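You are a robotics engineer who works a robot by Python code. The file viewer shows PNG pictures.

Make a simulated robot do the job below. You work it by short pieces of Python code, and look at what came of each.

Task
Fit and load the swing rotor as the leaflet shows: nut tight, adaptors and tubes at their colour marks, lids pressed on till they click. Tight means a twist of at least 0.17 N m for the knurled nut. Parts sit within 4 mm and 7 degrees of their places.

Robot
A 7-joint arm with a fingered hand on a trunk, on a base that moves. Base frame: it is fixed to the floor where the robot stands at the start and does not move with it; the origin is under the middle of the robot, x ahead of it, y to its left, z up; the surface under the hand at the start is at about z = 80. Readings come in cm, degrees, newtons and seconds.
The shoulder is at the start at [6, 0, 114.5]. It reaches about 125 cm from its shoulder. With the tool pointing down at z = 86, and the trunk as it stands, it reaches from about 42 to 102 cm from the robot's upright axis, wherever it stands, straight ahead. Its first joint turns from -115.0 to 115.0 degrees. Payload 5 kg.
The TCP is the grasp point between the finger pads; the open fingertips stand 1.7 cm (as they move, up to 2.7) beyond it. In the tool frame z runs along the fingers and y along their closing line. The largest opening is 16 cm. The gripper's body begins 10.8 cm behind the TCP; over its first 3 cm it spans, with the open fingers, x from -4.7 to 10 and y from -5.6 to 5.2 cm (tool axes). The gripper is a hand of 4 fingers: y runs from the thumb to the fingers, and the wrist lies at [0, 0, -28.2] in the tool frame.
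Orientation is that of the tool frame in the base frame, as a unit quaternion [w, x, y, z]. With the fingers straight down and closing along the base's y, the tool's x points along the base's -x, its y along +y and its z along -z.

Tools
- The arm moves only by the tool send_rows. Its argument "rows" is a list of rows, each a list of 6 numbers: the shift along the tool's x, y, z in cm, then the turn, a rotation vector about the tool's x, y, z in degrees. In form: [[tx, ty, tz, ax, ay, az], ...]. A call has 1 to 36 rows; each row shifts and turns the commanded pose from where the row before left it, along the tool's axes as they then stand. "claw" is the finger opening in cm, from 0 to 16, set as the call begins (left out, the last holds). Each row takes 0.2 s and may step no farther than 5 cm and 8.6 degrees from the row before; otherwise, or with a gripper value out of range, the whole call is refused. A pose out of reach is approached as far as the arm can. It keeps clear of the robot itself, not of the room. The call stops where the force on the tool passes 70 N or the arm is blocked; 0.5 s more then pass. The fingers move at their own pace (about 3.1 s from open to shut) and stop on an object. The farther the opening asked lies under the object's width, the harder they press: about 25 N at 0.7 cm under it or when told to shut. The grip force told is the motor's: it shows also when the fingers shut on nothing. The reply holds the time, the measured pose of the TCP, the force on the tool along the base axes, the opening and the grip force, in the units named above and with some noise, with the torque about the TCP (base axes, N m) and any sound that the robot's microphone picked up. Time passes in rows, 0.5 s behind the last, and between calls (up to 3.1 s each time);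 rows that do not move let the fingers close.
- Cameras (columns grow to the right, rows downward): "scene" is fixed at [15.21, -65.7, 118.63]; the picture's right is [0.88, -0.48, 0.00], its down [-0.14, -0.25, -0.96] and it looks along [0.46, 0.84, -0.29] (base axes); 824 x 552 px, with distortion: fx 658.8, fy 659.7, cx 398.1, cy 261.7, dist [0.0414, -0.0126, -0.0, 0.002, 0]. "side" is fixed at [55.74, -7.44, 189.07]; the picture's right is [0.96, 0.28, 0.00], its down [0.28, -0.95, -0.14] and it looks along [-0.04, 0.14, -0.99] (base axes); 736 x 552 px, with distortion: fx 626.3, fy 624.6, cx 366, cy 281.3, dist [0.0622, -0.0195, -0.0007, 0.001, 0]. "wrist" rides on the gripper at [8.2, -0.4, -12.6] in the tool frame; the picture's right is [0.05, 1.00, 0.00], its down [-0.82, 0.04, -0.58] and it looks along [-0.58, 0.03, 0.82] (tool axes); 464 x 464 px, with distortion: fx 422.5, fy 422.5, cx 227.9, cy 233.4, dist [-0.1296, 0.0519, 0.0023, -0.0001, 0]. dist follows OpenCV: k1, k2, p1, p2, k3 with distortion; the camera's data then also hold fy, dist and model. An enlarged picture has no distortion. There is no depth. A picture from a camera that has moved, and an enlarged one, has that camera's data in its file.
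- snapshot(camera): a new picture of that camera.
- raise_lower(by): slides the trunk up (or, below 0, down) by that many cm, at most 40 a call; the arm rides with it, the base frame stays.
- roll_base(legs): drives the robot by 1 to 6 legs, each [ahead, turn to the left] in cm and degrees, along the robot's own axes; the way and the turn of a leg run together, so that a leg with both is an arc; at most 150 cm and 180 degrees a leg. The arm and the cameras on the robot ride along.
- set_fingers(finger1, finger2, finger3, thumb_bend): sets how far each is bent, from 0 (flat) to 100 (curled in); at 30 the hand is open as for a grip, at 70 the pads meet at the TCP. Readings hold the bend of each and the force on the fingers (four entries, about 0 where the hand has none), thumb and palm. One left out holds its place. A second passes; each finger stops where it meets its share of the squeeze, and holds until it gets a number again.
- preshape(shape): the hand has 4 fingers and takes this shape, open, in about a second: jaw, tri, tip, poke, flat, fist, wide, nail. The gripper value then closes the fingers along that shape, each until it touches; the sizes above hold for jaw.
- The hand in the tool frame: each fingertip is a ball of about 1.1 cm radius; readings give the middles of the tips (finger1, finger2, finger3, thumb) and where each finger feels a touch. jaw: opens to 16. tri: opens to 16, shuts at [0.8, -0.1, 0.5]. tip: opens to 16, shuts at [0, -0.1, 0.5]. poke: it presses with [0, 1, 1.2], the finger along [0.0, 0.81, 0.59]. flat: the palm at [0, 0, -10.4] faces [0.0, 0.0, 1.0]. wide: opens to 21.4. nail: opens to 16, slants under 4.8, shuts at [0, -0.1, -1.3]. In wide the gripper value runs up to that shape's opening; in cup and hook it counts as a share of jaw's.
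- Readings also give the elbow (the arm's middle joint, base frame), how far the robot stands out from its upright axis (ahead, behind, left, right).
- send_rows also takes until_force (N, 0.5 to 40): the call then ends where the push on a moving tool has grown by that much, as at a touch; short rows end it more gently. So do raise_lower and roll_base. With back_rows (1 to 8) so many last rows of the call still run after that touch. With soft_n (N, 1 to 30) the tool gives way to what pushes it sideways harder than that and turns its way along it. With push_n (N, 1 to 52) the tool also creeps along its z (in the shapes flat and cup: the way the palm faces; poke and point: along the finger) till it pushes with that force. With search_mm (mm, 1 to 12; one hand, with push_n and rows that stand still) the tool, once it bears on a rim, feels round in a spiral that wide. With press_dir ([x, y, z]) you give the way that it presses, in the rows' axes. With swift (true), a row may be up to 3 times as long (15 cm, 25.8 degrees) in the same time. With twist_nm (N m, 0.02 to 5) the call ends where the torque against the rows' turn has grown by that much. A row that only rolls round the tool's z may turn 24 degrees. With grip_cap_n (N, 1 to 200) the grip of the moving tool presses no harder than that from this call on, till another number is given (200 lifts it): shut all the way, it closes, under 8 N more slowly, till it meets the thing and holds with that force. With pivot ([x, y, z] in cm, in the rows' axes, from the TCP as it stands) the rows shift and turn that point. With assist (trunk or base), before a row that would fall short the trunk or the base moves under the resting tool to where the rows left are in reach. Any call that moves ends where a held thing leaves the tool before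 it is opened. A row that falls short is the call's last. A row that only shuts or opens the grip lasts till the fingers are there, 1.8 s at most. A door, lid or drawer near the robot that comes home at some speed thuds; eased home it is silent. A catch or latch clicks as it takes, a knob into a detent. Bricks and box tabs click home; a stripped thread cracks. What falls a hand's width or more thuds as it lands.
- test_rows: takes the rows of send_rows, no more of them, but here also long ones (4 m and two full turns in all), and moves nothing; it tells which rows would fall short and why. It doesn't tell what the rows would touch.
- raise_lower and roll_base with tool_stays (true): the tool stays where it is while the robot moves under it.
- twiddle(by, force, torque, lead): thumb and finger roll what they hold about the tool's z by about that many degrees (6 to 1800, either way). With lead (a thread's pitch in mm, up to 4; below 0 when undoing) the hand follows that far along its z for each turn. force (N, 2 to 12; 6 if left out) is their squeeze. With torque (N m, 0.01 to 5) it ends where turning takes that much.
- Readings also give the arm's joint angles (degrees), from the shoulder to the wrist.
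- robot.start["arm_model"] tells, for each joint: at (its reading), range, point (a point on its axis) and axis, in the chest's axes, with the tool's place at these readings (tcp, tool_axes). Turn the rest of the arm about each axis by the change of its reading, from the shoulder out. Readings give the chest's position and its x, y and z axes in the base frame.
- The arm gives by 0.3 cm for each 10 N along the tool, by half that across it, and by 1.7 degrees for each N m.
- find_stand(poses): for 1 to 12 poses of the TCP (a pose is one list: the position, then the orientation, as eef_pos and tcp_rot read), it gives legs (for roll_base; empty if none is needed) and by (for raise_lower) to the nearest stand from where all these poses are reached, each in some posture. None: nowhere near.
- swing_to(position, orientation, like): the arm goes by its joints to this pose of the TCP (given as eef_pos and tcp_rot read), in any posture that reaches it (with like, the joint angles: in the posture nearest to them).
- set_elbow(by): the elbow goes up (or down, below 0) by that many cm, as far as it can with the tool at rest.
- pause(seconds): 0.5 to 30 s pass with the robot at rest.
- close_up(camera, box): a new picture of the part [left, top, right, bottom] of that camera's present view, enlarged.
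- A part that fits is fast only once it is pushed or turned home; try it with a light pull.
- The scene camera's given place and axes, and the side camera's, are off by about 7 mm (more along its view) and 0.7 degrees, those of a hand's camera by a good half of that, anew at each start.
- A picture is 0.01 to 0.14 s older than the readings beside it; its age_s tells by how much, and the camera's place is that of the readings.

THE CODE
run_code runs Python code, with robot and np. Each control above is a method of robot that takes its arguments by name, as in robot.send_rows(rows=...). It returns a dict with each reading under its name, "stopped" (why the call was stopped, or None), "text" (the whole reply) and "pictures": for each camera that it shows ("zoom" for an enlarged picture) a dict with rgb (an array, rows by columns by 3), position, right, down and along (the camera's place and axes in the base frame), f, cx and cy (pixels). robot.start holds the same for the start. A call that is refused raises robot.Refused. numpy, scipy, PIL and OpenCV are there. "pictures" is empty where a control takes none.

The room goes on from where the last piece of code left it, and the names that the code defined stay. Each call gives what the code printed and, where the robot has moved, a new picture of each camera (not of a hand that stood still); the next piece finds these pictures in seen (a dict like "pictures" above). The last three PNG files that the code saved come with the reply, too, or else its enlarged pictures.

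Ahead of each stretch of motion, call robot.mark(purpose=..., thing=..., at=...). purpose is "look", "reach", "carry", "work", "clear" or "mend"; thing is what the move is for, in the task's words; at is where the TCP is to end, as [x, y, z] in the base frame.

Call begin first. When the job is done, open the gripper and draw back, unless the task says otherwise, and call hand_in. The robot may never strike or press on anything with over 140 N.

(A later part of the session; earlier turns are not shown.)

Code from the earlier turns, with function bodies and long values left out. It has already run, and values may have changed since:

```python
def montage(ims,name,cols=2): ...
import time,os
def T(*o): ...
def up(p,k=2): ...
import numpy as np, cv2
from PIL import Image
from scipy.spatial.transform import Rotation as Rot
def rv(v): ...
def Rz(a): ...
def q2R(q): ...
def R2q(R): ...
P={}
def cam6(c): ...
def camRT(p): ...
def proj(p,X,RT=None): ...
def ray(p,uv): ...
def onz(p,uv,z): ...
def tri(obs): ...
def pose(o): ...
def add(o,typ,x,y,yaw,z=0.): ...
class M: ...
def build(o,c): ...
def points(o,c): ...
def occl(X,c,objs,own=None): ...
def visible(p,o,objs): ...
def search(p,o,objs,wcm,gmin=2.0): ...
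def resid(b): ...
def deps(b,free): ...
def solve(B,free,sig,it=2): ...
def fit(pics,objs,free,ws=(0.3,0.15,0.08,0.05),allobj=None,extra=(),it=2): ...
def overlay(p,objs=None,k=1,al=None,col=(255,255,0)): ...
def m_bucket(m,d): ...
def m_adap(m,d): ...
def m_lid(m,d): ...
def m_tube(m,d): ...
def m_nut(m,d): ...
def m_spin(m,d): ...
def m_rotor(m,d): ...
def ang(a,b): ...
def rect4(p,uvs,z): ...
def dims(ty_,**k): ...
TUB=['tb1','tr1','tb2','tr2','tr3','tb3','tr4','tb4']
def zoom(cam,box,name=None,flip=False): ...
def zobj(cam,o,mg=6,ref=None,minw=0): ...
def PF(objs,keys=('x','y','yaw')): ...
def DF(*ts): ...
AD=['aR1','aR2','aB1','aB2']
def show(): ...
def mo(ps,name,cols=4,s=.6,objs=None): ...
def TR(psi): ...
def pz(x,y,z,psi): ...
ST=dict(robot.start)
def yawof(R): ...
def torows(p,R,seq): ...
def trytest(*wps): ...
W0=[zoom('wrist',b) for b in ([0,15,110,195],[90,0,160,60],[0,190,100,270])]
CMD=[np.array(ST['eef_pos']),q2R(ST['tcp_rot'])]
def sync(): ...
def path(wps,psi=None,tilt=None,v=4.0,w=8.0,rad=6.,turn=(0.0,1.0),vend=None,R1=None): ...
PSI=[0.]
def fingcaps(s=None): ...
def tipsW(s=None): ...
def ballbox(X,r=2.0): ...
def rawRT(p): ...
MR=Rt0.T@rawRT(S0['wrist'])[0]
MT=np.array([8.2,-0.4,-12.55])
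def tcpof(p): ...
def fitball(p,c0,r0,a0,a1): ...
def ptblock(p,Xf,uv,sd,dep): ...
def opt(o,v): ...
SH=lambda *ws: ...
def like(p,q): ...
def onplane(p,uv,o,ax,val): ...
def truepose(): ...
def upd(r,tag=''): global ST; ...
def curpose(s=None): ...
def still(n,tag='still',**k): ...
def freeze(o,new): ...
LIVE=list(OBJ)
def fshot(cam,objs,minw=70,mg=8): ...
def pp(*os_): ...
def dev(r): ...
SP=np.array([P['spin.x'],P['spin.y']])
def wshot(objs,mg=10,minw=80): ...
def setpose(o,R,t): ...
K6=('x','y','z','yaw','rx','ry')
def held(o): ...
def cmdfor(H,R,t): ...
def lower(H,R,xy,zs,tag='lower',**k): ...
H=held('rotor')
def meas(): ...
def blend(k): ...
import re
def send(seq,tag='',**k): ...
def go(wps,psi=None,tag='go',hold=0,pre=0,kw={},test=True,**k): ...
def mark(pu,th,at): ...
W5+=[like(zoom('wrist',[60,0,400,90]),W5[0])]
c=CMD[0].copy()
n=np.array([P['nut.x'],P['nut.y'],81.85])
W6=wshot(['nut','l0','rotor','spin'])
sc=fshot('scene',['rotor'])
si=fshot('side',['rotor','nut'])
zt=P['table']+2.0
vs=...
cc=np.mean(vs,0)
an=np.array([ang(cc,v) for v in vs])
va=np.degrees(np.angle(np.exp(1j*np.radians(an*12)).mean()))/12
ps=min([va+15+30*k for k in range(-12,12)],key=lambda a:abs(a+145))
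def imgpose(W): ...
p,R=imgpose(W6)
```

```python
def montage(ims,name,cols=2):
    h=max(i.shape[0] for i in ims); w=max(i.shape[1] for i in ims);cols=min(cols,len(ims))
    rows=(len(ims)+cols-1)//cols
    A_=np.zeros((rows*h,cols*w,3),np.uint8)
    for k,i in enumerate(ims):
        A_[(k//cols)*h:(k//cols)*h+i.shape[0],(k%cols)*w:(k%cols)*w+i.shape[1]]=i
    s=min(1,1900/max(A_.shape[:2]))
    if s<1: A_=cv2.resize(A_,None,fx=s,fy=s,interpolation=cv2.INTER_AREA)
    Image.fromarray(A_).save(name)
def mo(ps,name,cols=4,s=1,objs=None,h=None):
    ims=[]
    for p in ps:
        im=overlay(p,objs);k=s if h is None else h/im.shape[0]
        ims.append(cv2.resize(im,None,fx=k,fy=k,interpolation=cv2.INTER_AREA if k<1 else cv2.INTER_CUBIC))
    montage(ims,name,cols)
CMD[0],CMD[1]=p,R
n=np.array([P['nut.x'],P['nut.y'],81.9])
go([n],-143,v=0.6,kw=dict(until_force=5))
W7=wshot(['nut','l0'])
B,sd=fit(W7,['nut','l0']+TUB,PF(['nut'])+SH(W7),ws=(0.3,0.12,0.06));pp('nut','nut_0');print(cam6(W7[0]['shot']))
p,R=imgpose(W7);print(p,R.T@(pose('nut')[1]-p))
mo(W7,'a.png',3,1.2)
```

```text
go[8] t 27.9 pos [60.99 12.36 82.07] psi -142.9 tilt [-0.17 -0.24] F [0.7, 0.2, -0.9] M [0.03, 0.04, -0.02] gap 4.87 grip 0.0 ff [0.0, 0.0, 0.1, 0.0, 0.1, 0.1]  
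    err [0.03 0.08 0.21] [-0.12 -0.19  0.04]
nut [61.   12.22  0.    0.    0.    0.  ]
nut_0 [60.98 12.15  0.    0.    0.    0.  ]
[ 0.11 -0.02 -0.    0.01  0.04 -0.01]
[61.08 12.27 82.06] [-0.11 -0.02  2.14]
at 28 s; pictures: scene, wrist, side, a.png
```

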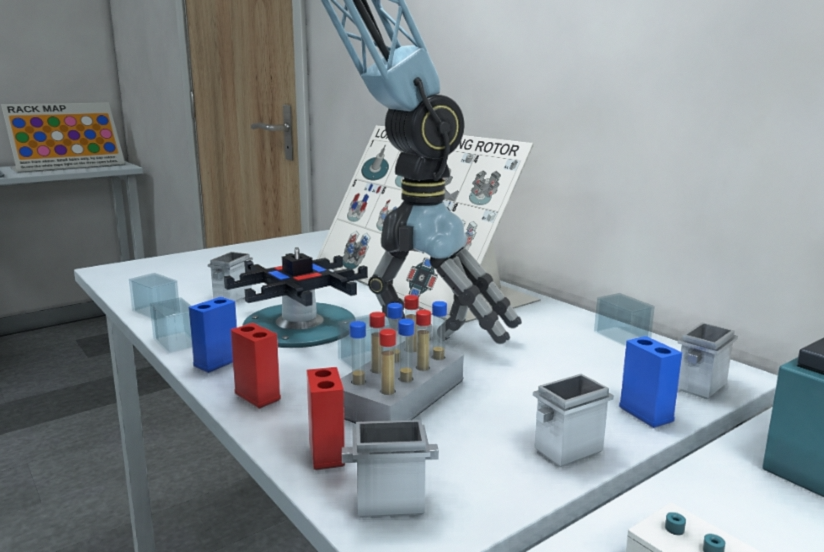

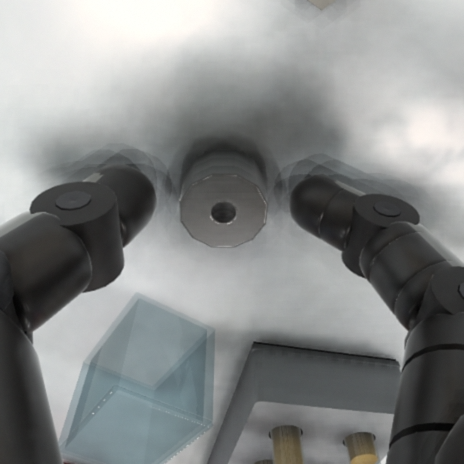

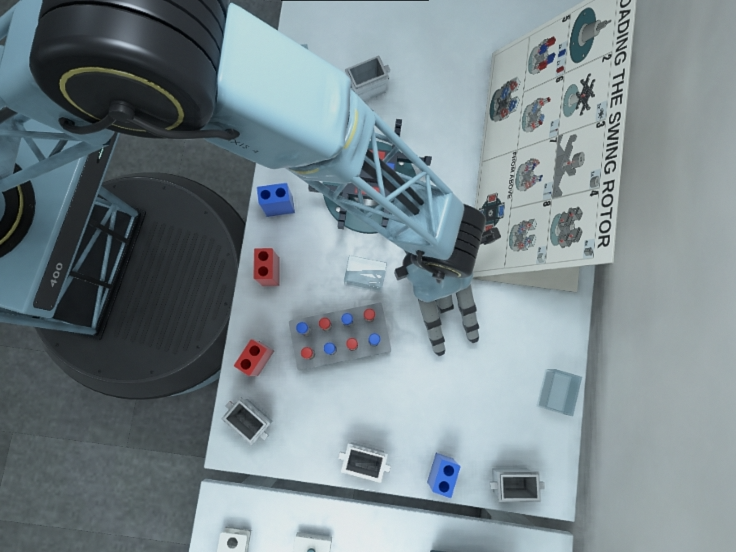

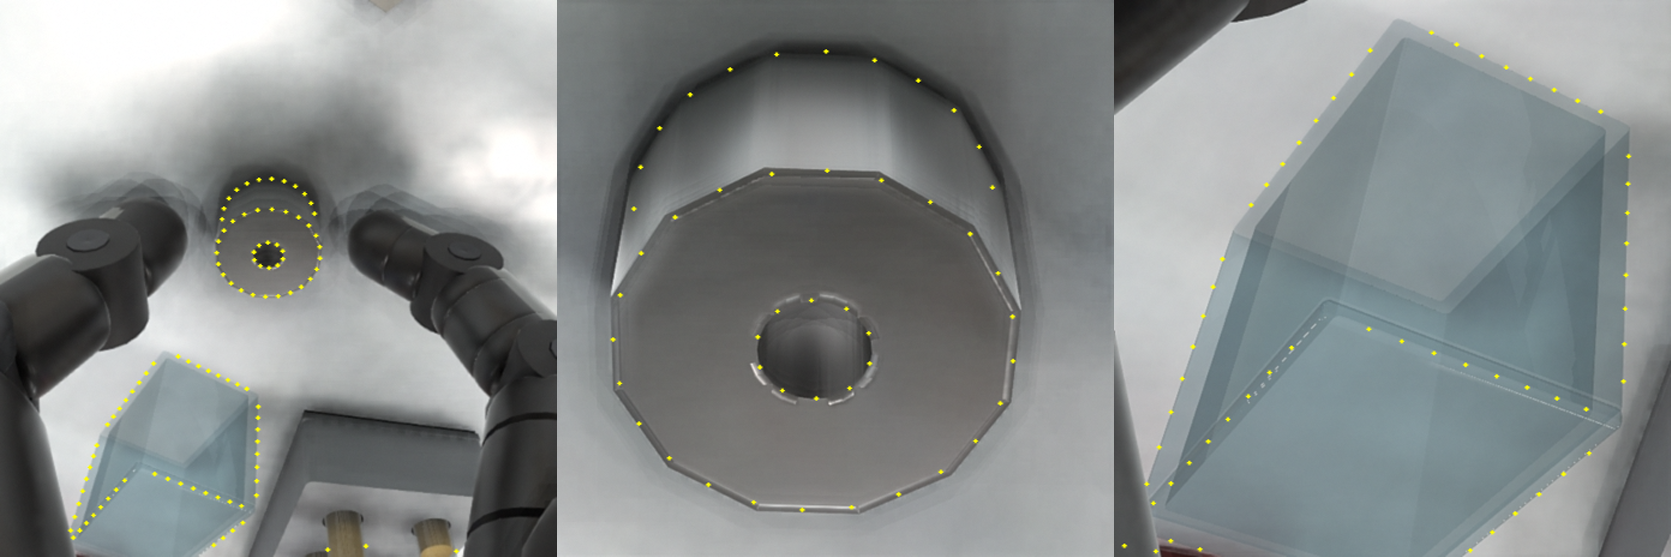

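```python
CMD[0],CMD[1]=p,R
g=p+R@np.array([-0.1,0,0.12])
send([(g,R)]*4,'close',claw=2.5)
print(ST['fingertips'],ST['bend'])
```

```text
close t 29.1 pos [60.9  12.15 81.93] psi -142.9 tilt [-0.03 -0.26] F [-0.5, 0.1, 0.1] M [0.0, -0.02, 0.01] gap 3.05 grip 21.1 ff [0.0, 15.2, 0.0, 0.0, 15.4, 0.0]  
   > mean force: [-0.16, 0.35, -0.21]
   > touch: [-, [0.04, 1.46, 0.5], -, [0.04, -1.71, 0.4]]
    err [-0.06 -0.05  0.01] [ 0.13  0.06 -0.11]
[[2.96, 11.85, -1.03], [0.01, 2.24, 0.47], [-2.95, 11.78, -1.06], [-0.02, -2.6, 0.26]] [7.0, 65.0, 7.0, 62.0]
at 29 s; pictures: scene, wrist, side
```

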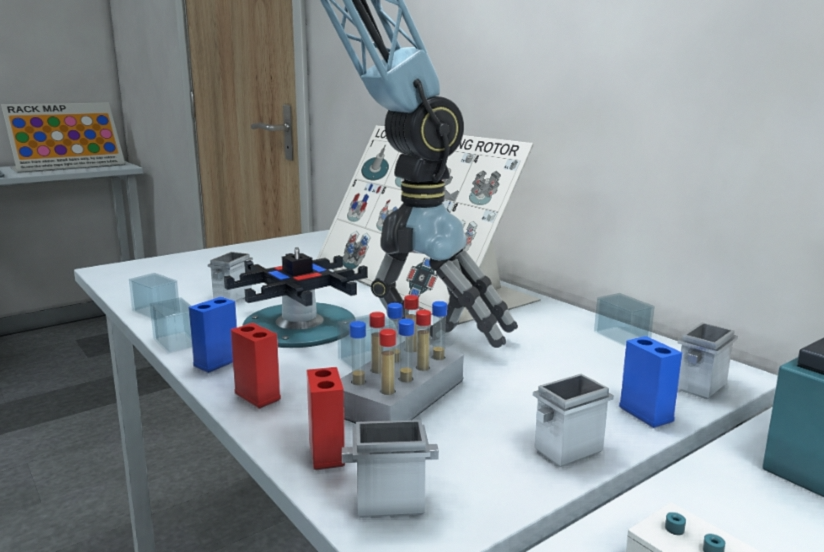

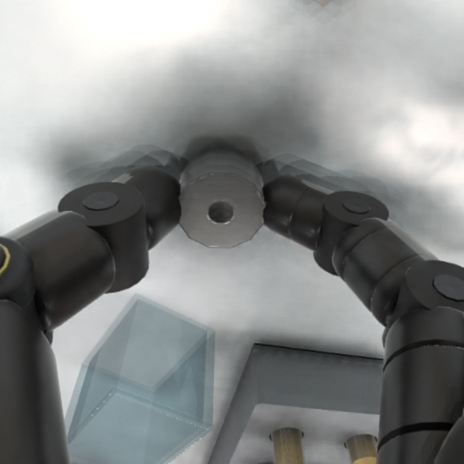

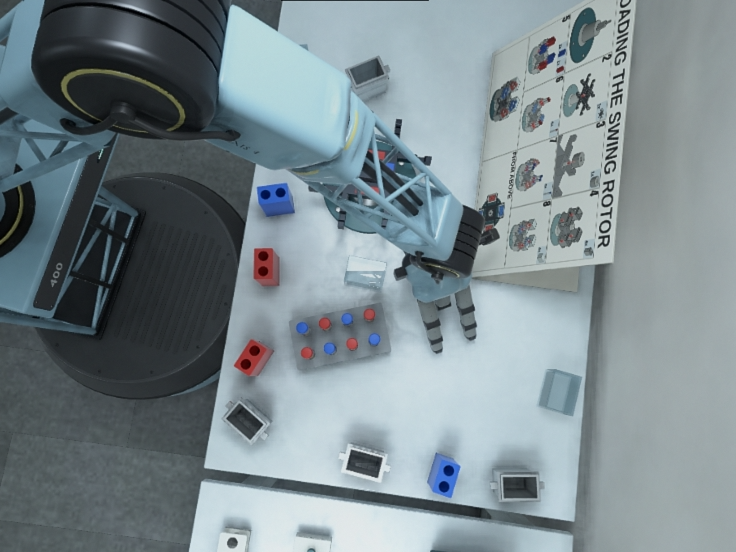

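```python
c=CMD[0].copy();AX=np.array([47.14,25.06])
mark('carry','knurled nut',[AX[0],AX[1],93.8])
go([(c[0],c[1],97.5),(AX[0],AX[1],97.5),(AX[0],AX[1],94.7)],-109,turn=(0.35,0.9),rad=5,hold=1,v=3.5)
print(ST['fingertips'],ST['bend'],ST['joint angles'])
setpose('nut',np.eye(3),CMD[0]+CMD[1]@np.array([0,-0.1,2.0]))
W8=wshot(['nut','rotor','l0']);sc=[zoom('scene',[262,222,332,272])];sc[0]['objs']=list(LIVE);sc[0]['caps']=fingcaps()
B,sd=fit(W8,['rotor','spin','l0']+TUB+AD,SH(W8),ws=(0.25,0.12,0.06));print(cam6(W8[0]['shot']))
P['nut:r']=1.54
B,sd=fit(W8+sc,['nut'],PF(['nut'],K6),ws=(0.25,0.12,0.06));pp('nut');print(sd)
p,R=imgpose(W8);print(p,R.T@(pose('nut')[1]-p))
mo(W8[:3]+sc,'a.png',2,h=700)
```

```text
go[14] t 32.1 pos [46.97 25.01 94.81] psi -109.2 tilt [0.26 0.24] F [0.1, 0.5, -1.3] M [0.02, 0.01, 0.0] gap 2.89 grip 13.9 ff [0.0, 12.2, 0.0, 0.1, 12.2, 0.0]  
   > touch: [-, [0.05, 1.5, 0.51], -, [-0.02, -1.61, 0.44]]
    err [-0.03 -0.06  0.12] [ 0.22  0.19 -0.23]
[[2.99, 9.51, 0.5], [0.01, 2.24, 0.47], [-2.93, 9.48, 0.55], [-0.02, -2.6, 0.26]] [27.0, 64.0, 26.0, 63.0] [-29.6, 24.9, -3.5, 119.7, 3.2, 35.6, 43.1]
[ 0.19 -0.04  0.01  0.08  0.02 -0.  ]
nut [47.05 25.07 12.81  0.    0.88  0.74]
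{'nut.x': np.float64(0.015618242450926658), 'nut.y': np.float64(0.017626807992452566), 'nut.z': np.float64(0.011579296108693836), 'nut.rx': np.float64(0.4519910419487924), 'nut.ry': np.float64(0.48510851874825217)}
[47.17 25.   94.77] [ 0.01 -0.12  2.04]
at 32 s; pictures: scene, wrist, side, a.png
```

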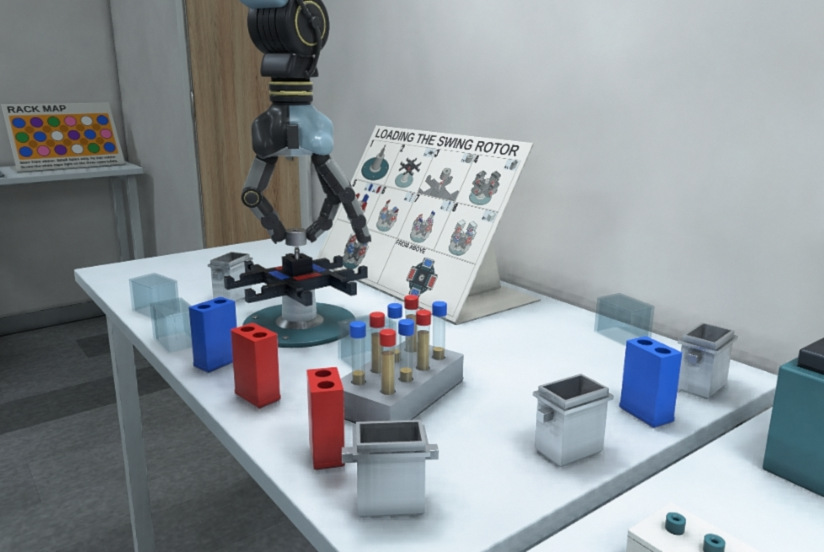

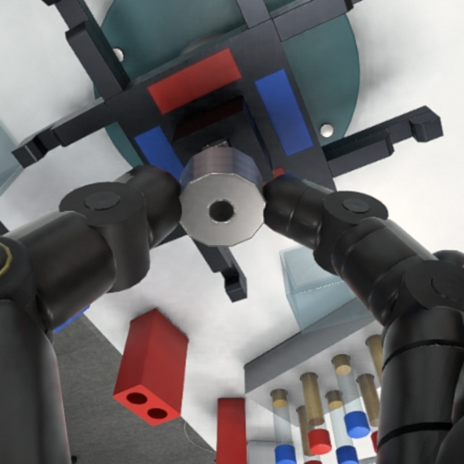

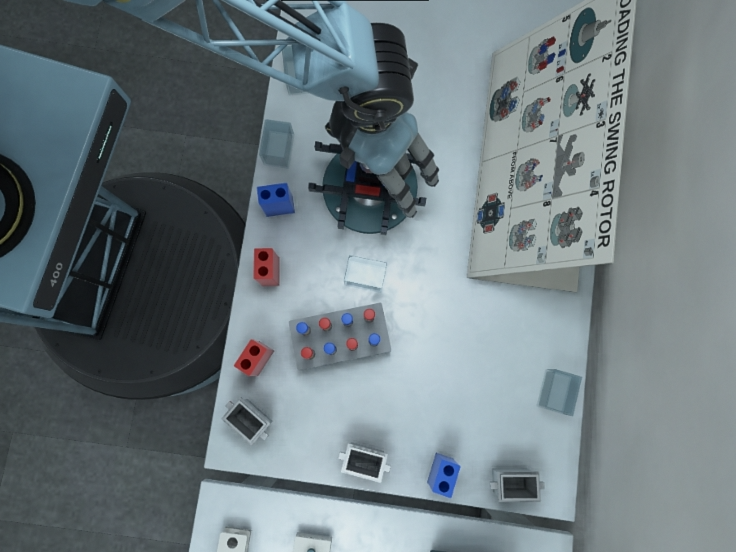

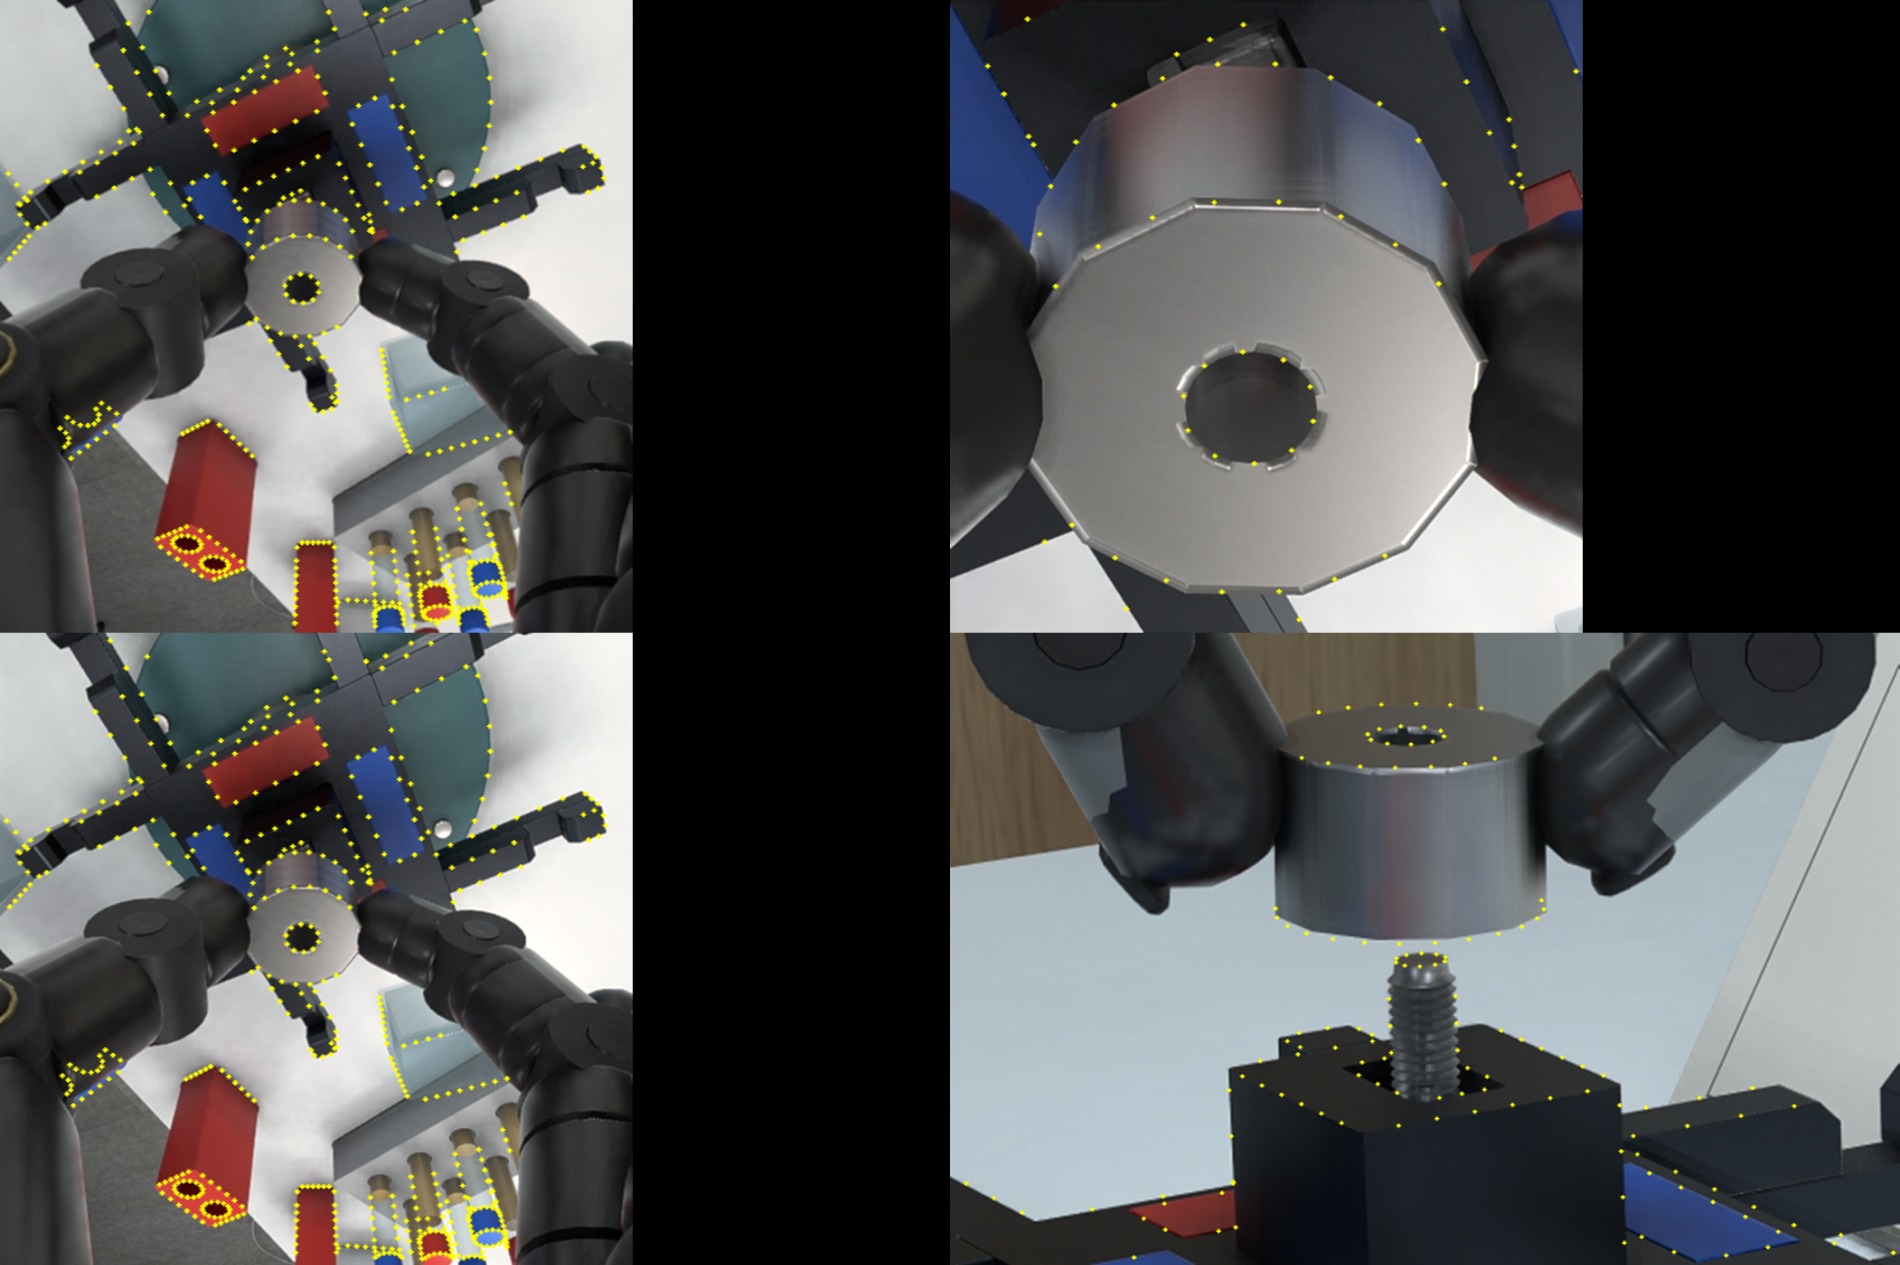

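```python
P['nut:h']=2.0
B,sd=fit(W8+sc,['nut'],PF(['nut'],K6),ws=(0.12,0.06));pp('nut')
CMD[0],CMD[1]=p,R
Hn=(np.eye(3),R.T@(pose('nut')[1]-p));print(Hn[1])
AX=np.array([47.15,25.06])
lower(Hn,TR(-109),AX,list(np.arange(12.7,10.6,-0.2)),until_force=4)
def nutpic(name):
    q=zoom('scene',[262,222,332,272]);q['objs']=list(LIVE);q['caps']=fingcaps();return q
setpose('nut',np.eye(3),CMD[0]+CMD[1]@Hn[1]);q=nutpic('');W9=wshot(['nut','rotor'])
B,sd=fit(W9,['rotor','spin','l0']+TUB+AD,SH(W9),ws=(0.25,0.12,0.06))
B,sd=fit(W9+[q],['nut'],PF(['nut'],K6),ws=(0.25,0.12,0.06));pp('nut')
mo([W9[1],q],'a.png',2,h=600)
```

```text
nut [47.06 25.08 12.85  0.    1.5   0.29]
[ 0.03 -0.12  2.  ]
lower t 34.8 pos [47.16 25.   93.27] psi -109.3 tilt [ 0.13 -0.29] F [-0.3, 0.5, -0.7] M [0.0, -0.03, 0.0] gap 2.9 grip 14.2 ff [0.0, 12.5, 0.0, 0.0, 12.8, 0.1] STOP: stopped in row 11: the force on the tool changed by as much as was asked; the commanded pose now lies on the row's line, as far along as the tool got
   > touch: [-, [0.08, 1.47, 0.59], -, [0.01, -1.66, 0.41]]
   > stopped in row 11: the force on the tool changed by as much as was asked; the commanded pose now lies on the row's line, as far along as the tool got
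nut [47.16 25.08 11.31  0.    0.33 -0.37]
at 35 s; pictures: scene, wrist, side, a.png
```

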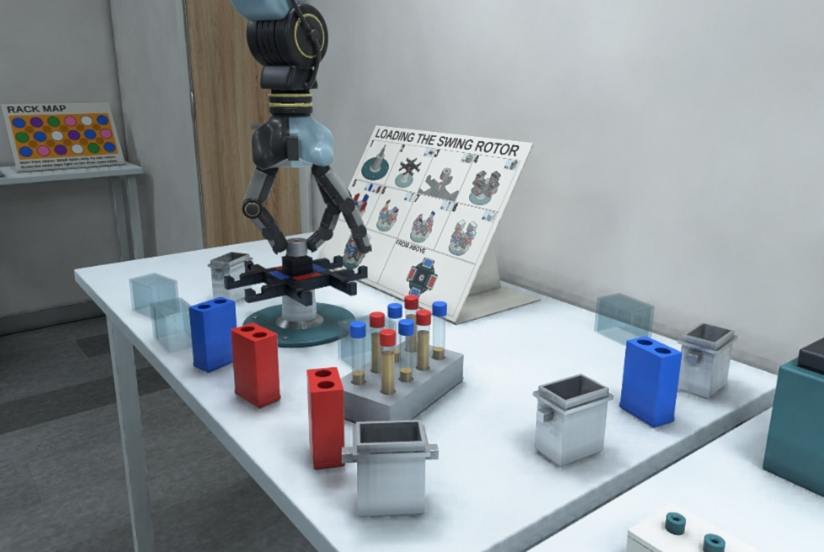

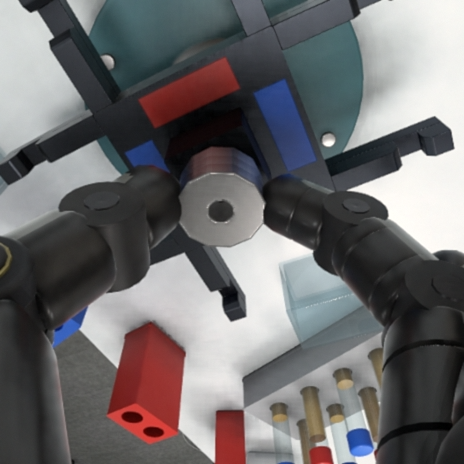

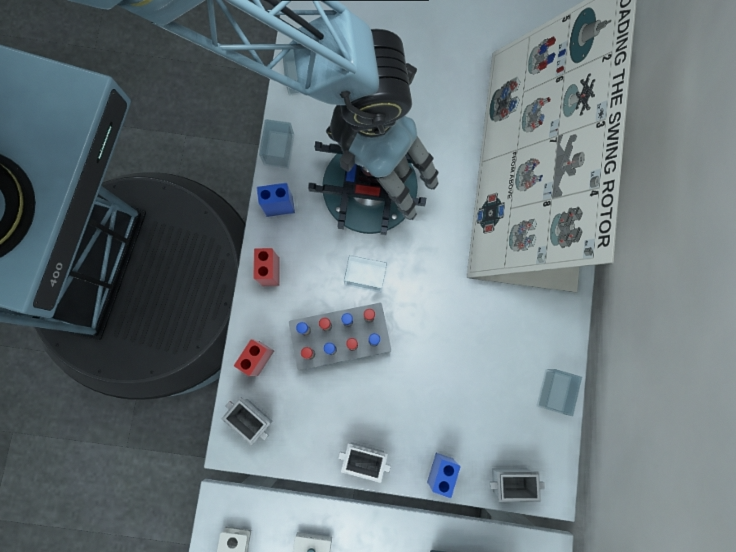

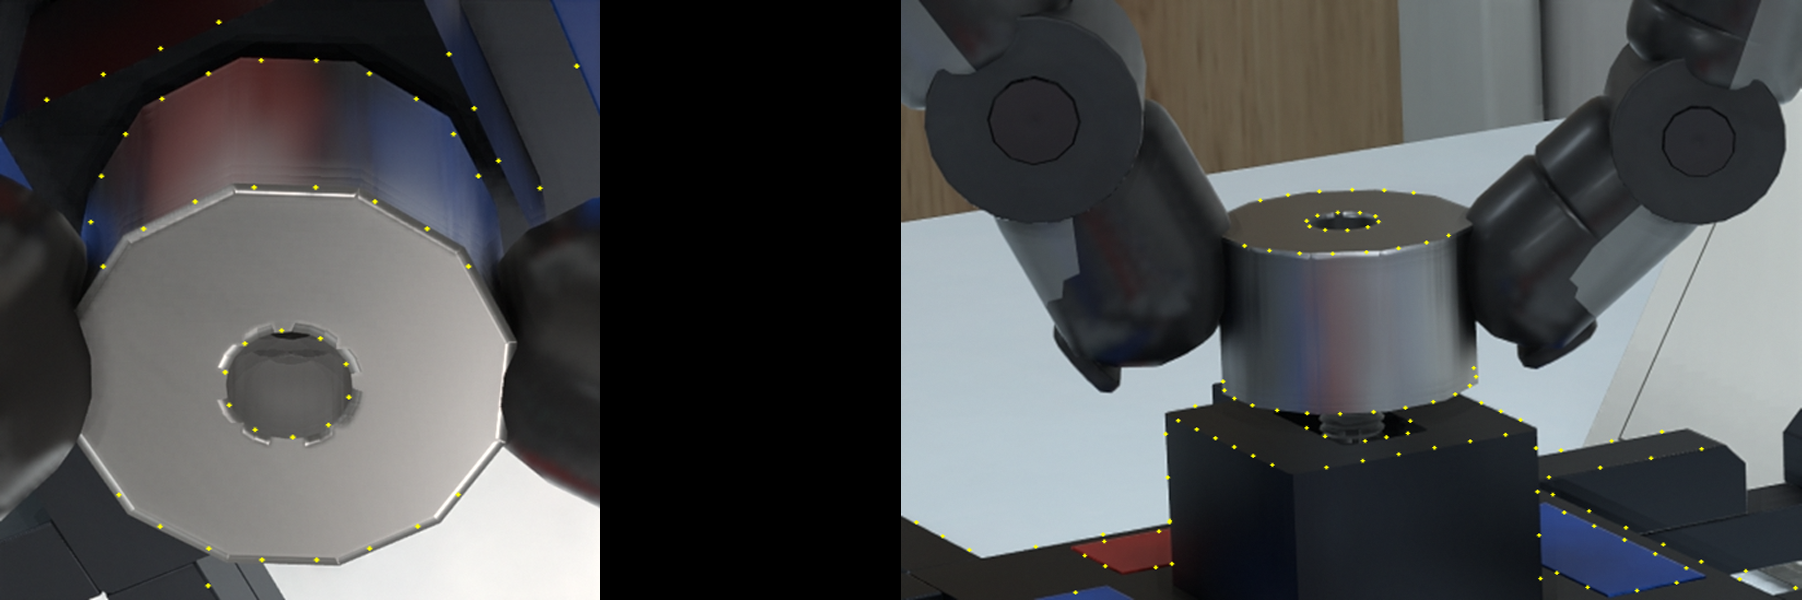

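```python
mark('work','knurled nut',[AX[0],AX[1],92.75])
r=robot.twiddle(by=360,force=8,torque=0.22,lead=1.25);upd(r,'twiddle');print(ST['joint angles'],ST['fingertips'])
def nutfit():
    q=nutpic('');W=wshot(['nut','rotor'])
    fit(W,['rotor','spin','l0']+TUB+AD,SH(W),ws=(0.25,0.12,0.06))
    fit(W+[q],['nut'],PF(['nut'],K6),ws=(0.25,0.12,0.06));pp('nut')
    mo([W[1],q],'a.png',2,h=600);return W,q
P['nut.z']-=0.12
W9,q=nutfit()
```

```text
twiddle t 63.8 pos [47.13 25.08 93.12] psi -109.5 tilt [-0.25  0.09] F [-0.5, 0.4, 1.0] M [0.02, -0.02, 0.01] gap 3.79 grip 0.1 ff [0.0, 0.1, 0.0, 0.0, 0.1, 0.0]  
   > mean force: [-0.41, -0.32, -0.49]
   > strokes: 4
[-30.9, 26.5, -4.6, 119.9, 3.4, 33.8, 43.5] [[3.01, 12.49, -1.54], [-0.03, 3.02, 0.73], [-3.04, 12.17, -1.21], [0.01, -3.29, 0.36]]
nut [47.16 25.09 11.18  0.    0.28 -0.36]
at 64 s; pictures: scene, wrist, side, a.png
```

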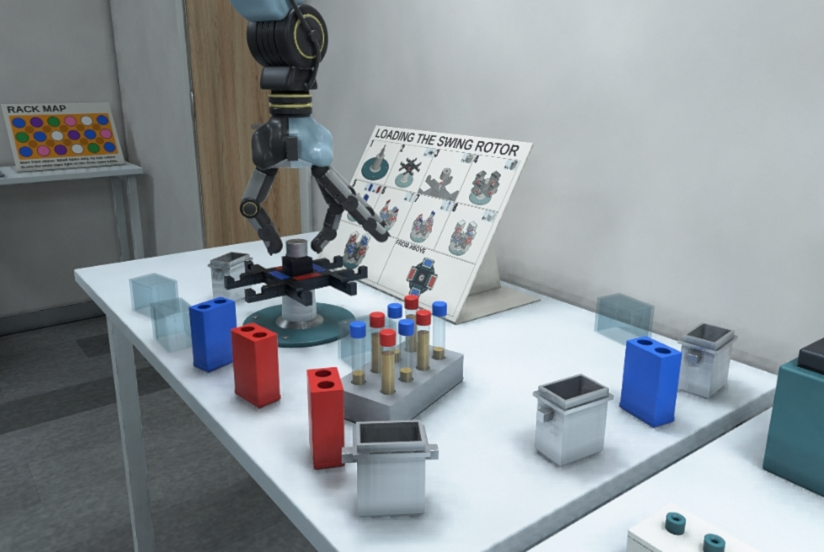

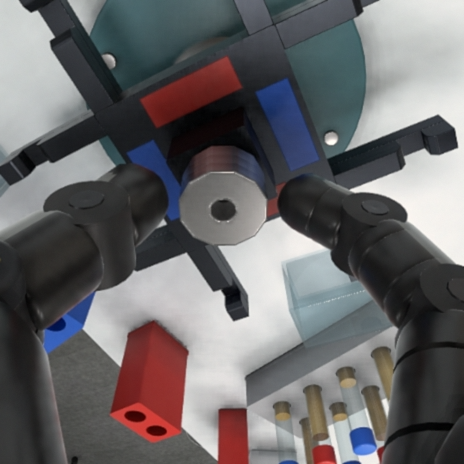

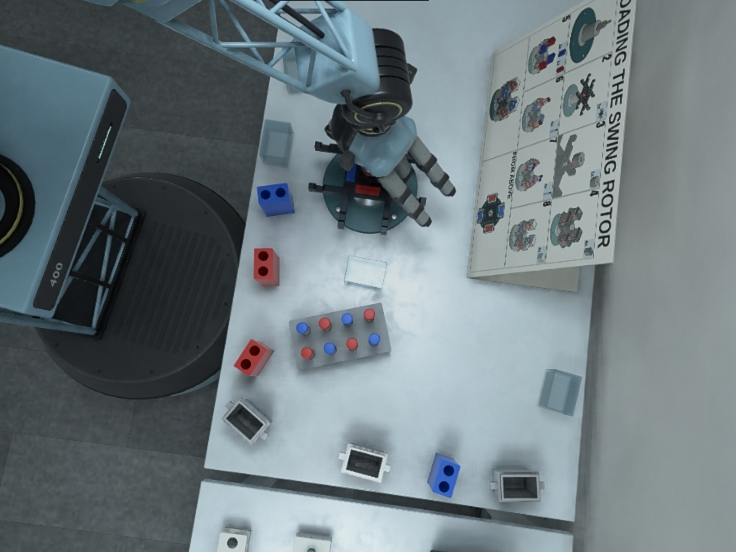

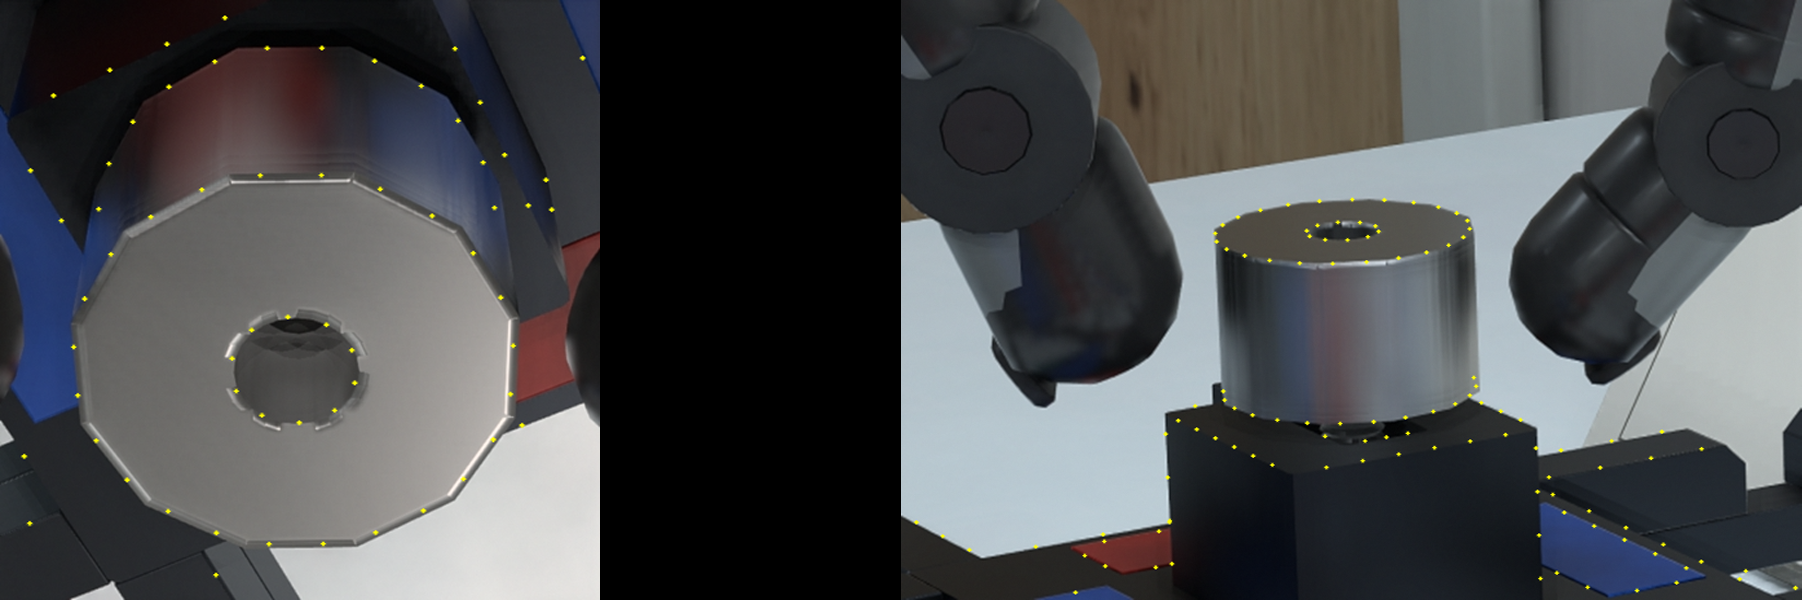

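```python
r=robot.twiddle(by=1350,force=8,torque=0.22,lead=1.25);upd(r,'twiddle');print(r['text'])
P['nut.z']=10.82
W9,q=nutfit()
```

```text
twiddle t 130.7 pos [47.06 25.01 92.68] psi 89.1 tilt [-0.01  0.64] F [-0.7, 0.3, -0.6] M [0.01, 0.03, -0.01] gap 3.59 grip 0.2 ff [0.0, 0.1, 0.0, 0.1, 0.1, 0.0]  
   > mean force: [-0.12, -0.14, 0.38]
   > strokes: 7
time_s: 130.7
eef_pos: [47.26, 24.99, 92.66]
tcp_rot: [-0.004, -0.701, 0.713, 0.003]
ft_force: [-0.7, 0.3, -0.6]
mean force: [-0.12, -0.14, 0.38]
ft_torque: [0.01, 0.03, -0.01]
finger_gap: 3.59
grip_force: 0.2
shape: tip
bend: [1.0, 60.0, 2.0, 61.0]
finger forces: [0.0, 0.1, 0.0, 0.1, 0.1, 0.0]
fingertips: [[3.01, 12.49, -1.54], [-0.03, 3.02, 0.73], [-2.97, 12.25, -1.35], [-0.02, -3.07, 0.47]]
joint angles: [-64.2, 35.7, -46.5, 119.7, 39.8, 41.8, 172.7]
elbow: [14.61, 26.85, 153.33]
trunk travel left (down, up): [-50.0, 49.0]
robot x, y, heading: [-7.7, -0.06, 0.1]
stands out: [63.6, 31.0, 35.3, 35.0]
chest position: [-7.89, 0.04, 114.56]
chest axes: [[1.0, 0.0009, -0.0001], [-0.0009, 1.0, -0.0002], [0.0001, 0.0002, 1.0]]
fingers rolled: 1060.0
strokes: 7
nut [47.16 25.11 10.81  0.    0.35 -0.02]
at 131 s; pictures: scene, wrist, side, a.png
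```

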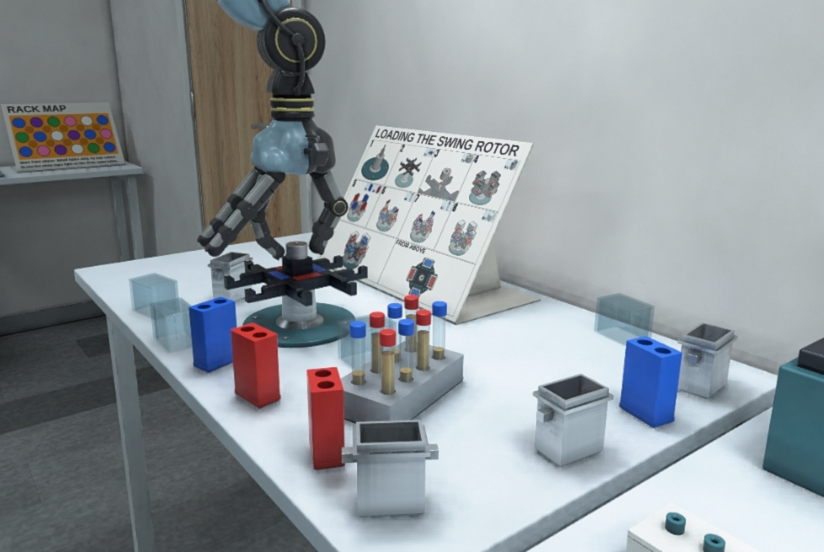

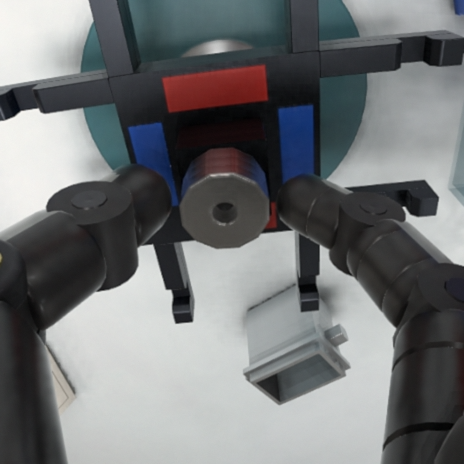

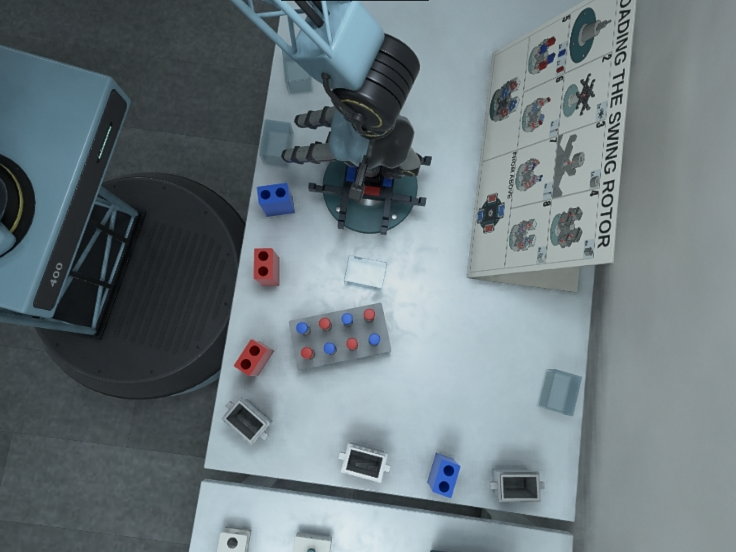

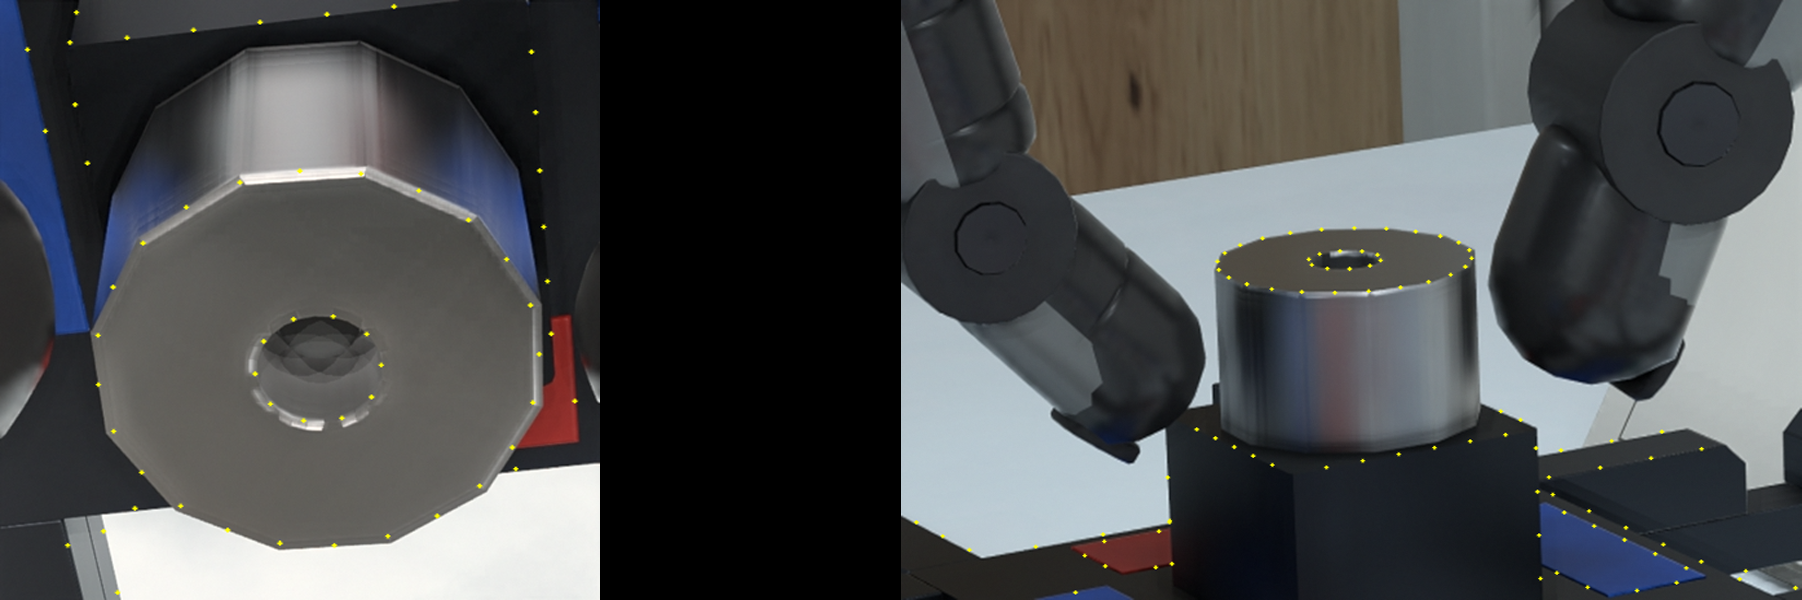

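```python
p,R=imgpose(W9);print(p,yawof(R),meas()[0])
CMD[0],CMD[1]=p,R;PSI[0]=yawof(R)-360
def nutflat(pic,uvs):
    vs=[onz(pic,u,P['table']+12.8) for u in uvs];cc=np.array([P['nut.x'],P['nut.y']]);an=np.array([ang(cc,v) for v in vs])
    return np.degrees(np.angle(np.exp(1j*np.radians(an*12)).mean()))/12,np.round(an%30,1)
va,l=nutflat(W9[1],np.array([(240,177),(366,167),(478,216),(542,302),(543,405),(488,491),(392,541),(280,549),(176,508),(107,433),(91,332),(141,241)])*464/600);print(va,l)
ps=min([va+15+30*k for k in range(-12,12)],key=lambda a:abs(a+25));print(ps)
mark('work','knurled nut',[AX[0],AX[1],92.7])
g=np.array([AX[0],AX[1],92.7]);a0=PSI[0]
seq=[((p+g)/2,TR(a0+2)),(g,TR(a0+9))]
rest=ps-a0-9;nn=int(np.ceil(rest/20))+2;st=np.minimum(1,np.minimum((np.arange(nn)+2.5)/3.5,(nn-np.arange(nn)-.5)/3));st=st/st.sum()*rest;print(st)
seq+=[(g,TR(a0+9+a)) for a in np.cumsum(st)]
print(robot.test_rows(rows=torows(CMD[0],CMD[1],seq))['text'])
PSI[0]=ps
send(seq+seq[-1:],'unwind',claw=4.3);print(ST['joint angles'])
W9,q=nutfit();p,R=imgpose(W9);print(p,R.T@(pose('nut')[1]-p))
```

```text
[47.19 25.08 92.64] 89.02075841525593 [47.16 25.   92.67]
-9.503111412551926 [20.  19.8 19.7 20.6 20.4 20.9 21.3 21.3 20.5 20.9 20.1 20.4]
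-24.503111412551924
[13.89 19.44 19.44 19.44 19.44 19.44 19.44 19.44 19.44 19.44 19.44 16.2   9.72  3.24]
every row is in reach
fingertips at the last pose, as now bent (base frame): [[49.6, 37.6, 94.2], [48.4, 27.7, 92.0], [55.0, 35.0, 94.0], [45.9, 22.2, 92.3]]
unwind t 134.2 pos [47.22 24.91 92.66] psi -24.3 tilt [-0.12 -0.41] F [-0.2, 0.7, 0.4] M [0.05, 0.05, -0.02] gap 4.04 grip 0.0 ff [0.0, 0.0, 0.1, 0.0, 0.0, 0.0]  
    err [ 0.09 -0.1  -0.03] [-0.15 -0.36  0.22]
[-16.7, 27.2, 12.3, 120.2, -10.7, 33.3, -29.1]
nut [47.21 25.02 10.8   0.   -1.87 -0.92]
[47.21 25.09 92.67] [-0.01 -0.07  1.96]
at 134 s; pictures: scene, wrist, side, a.png
```

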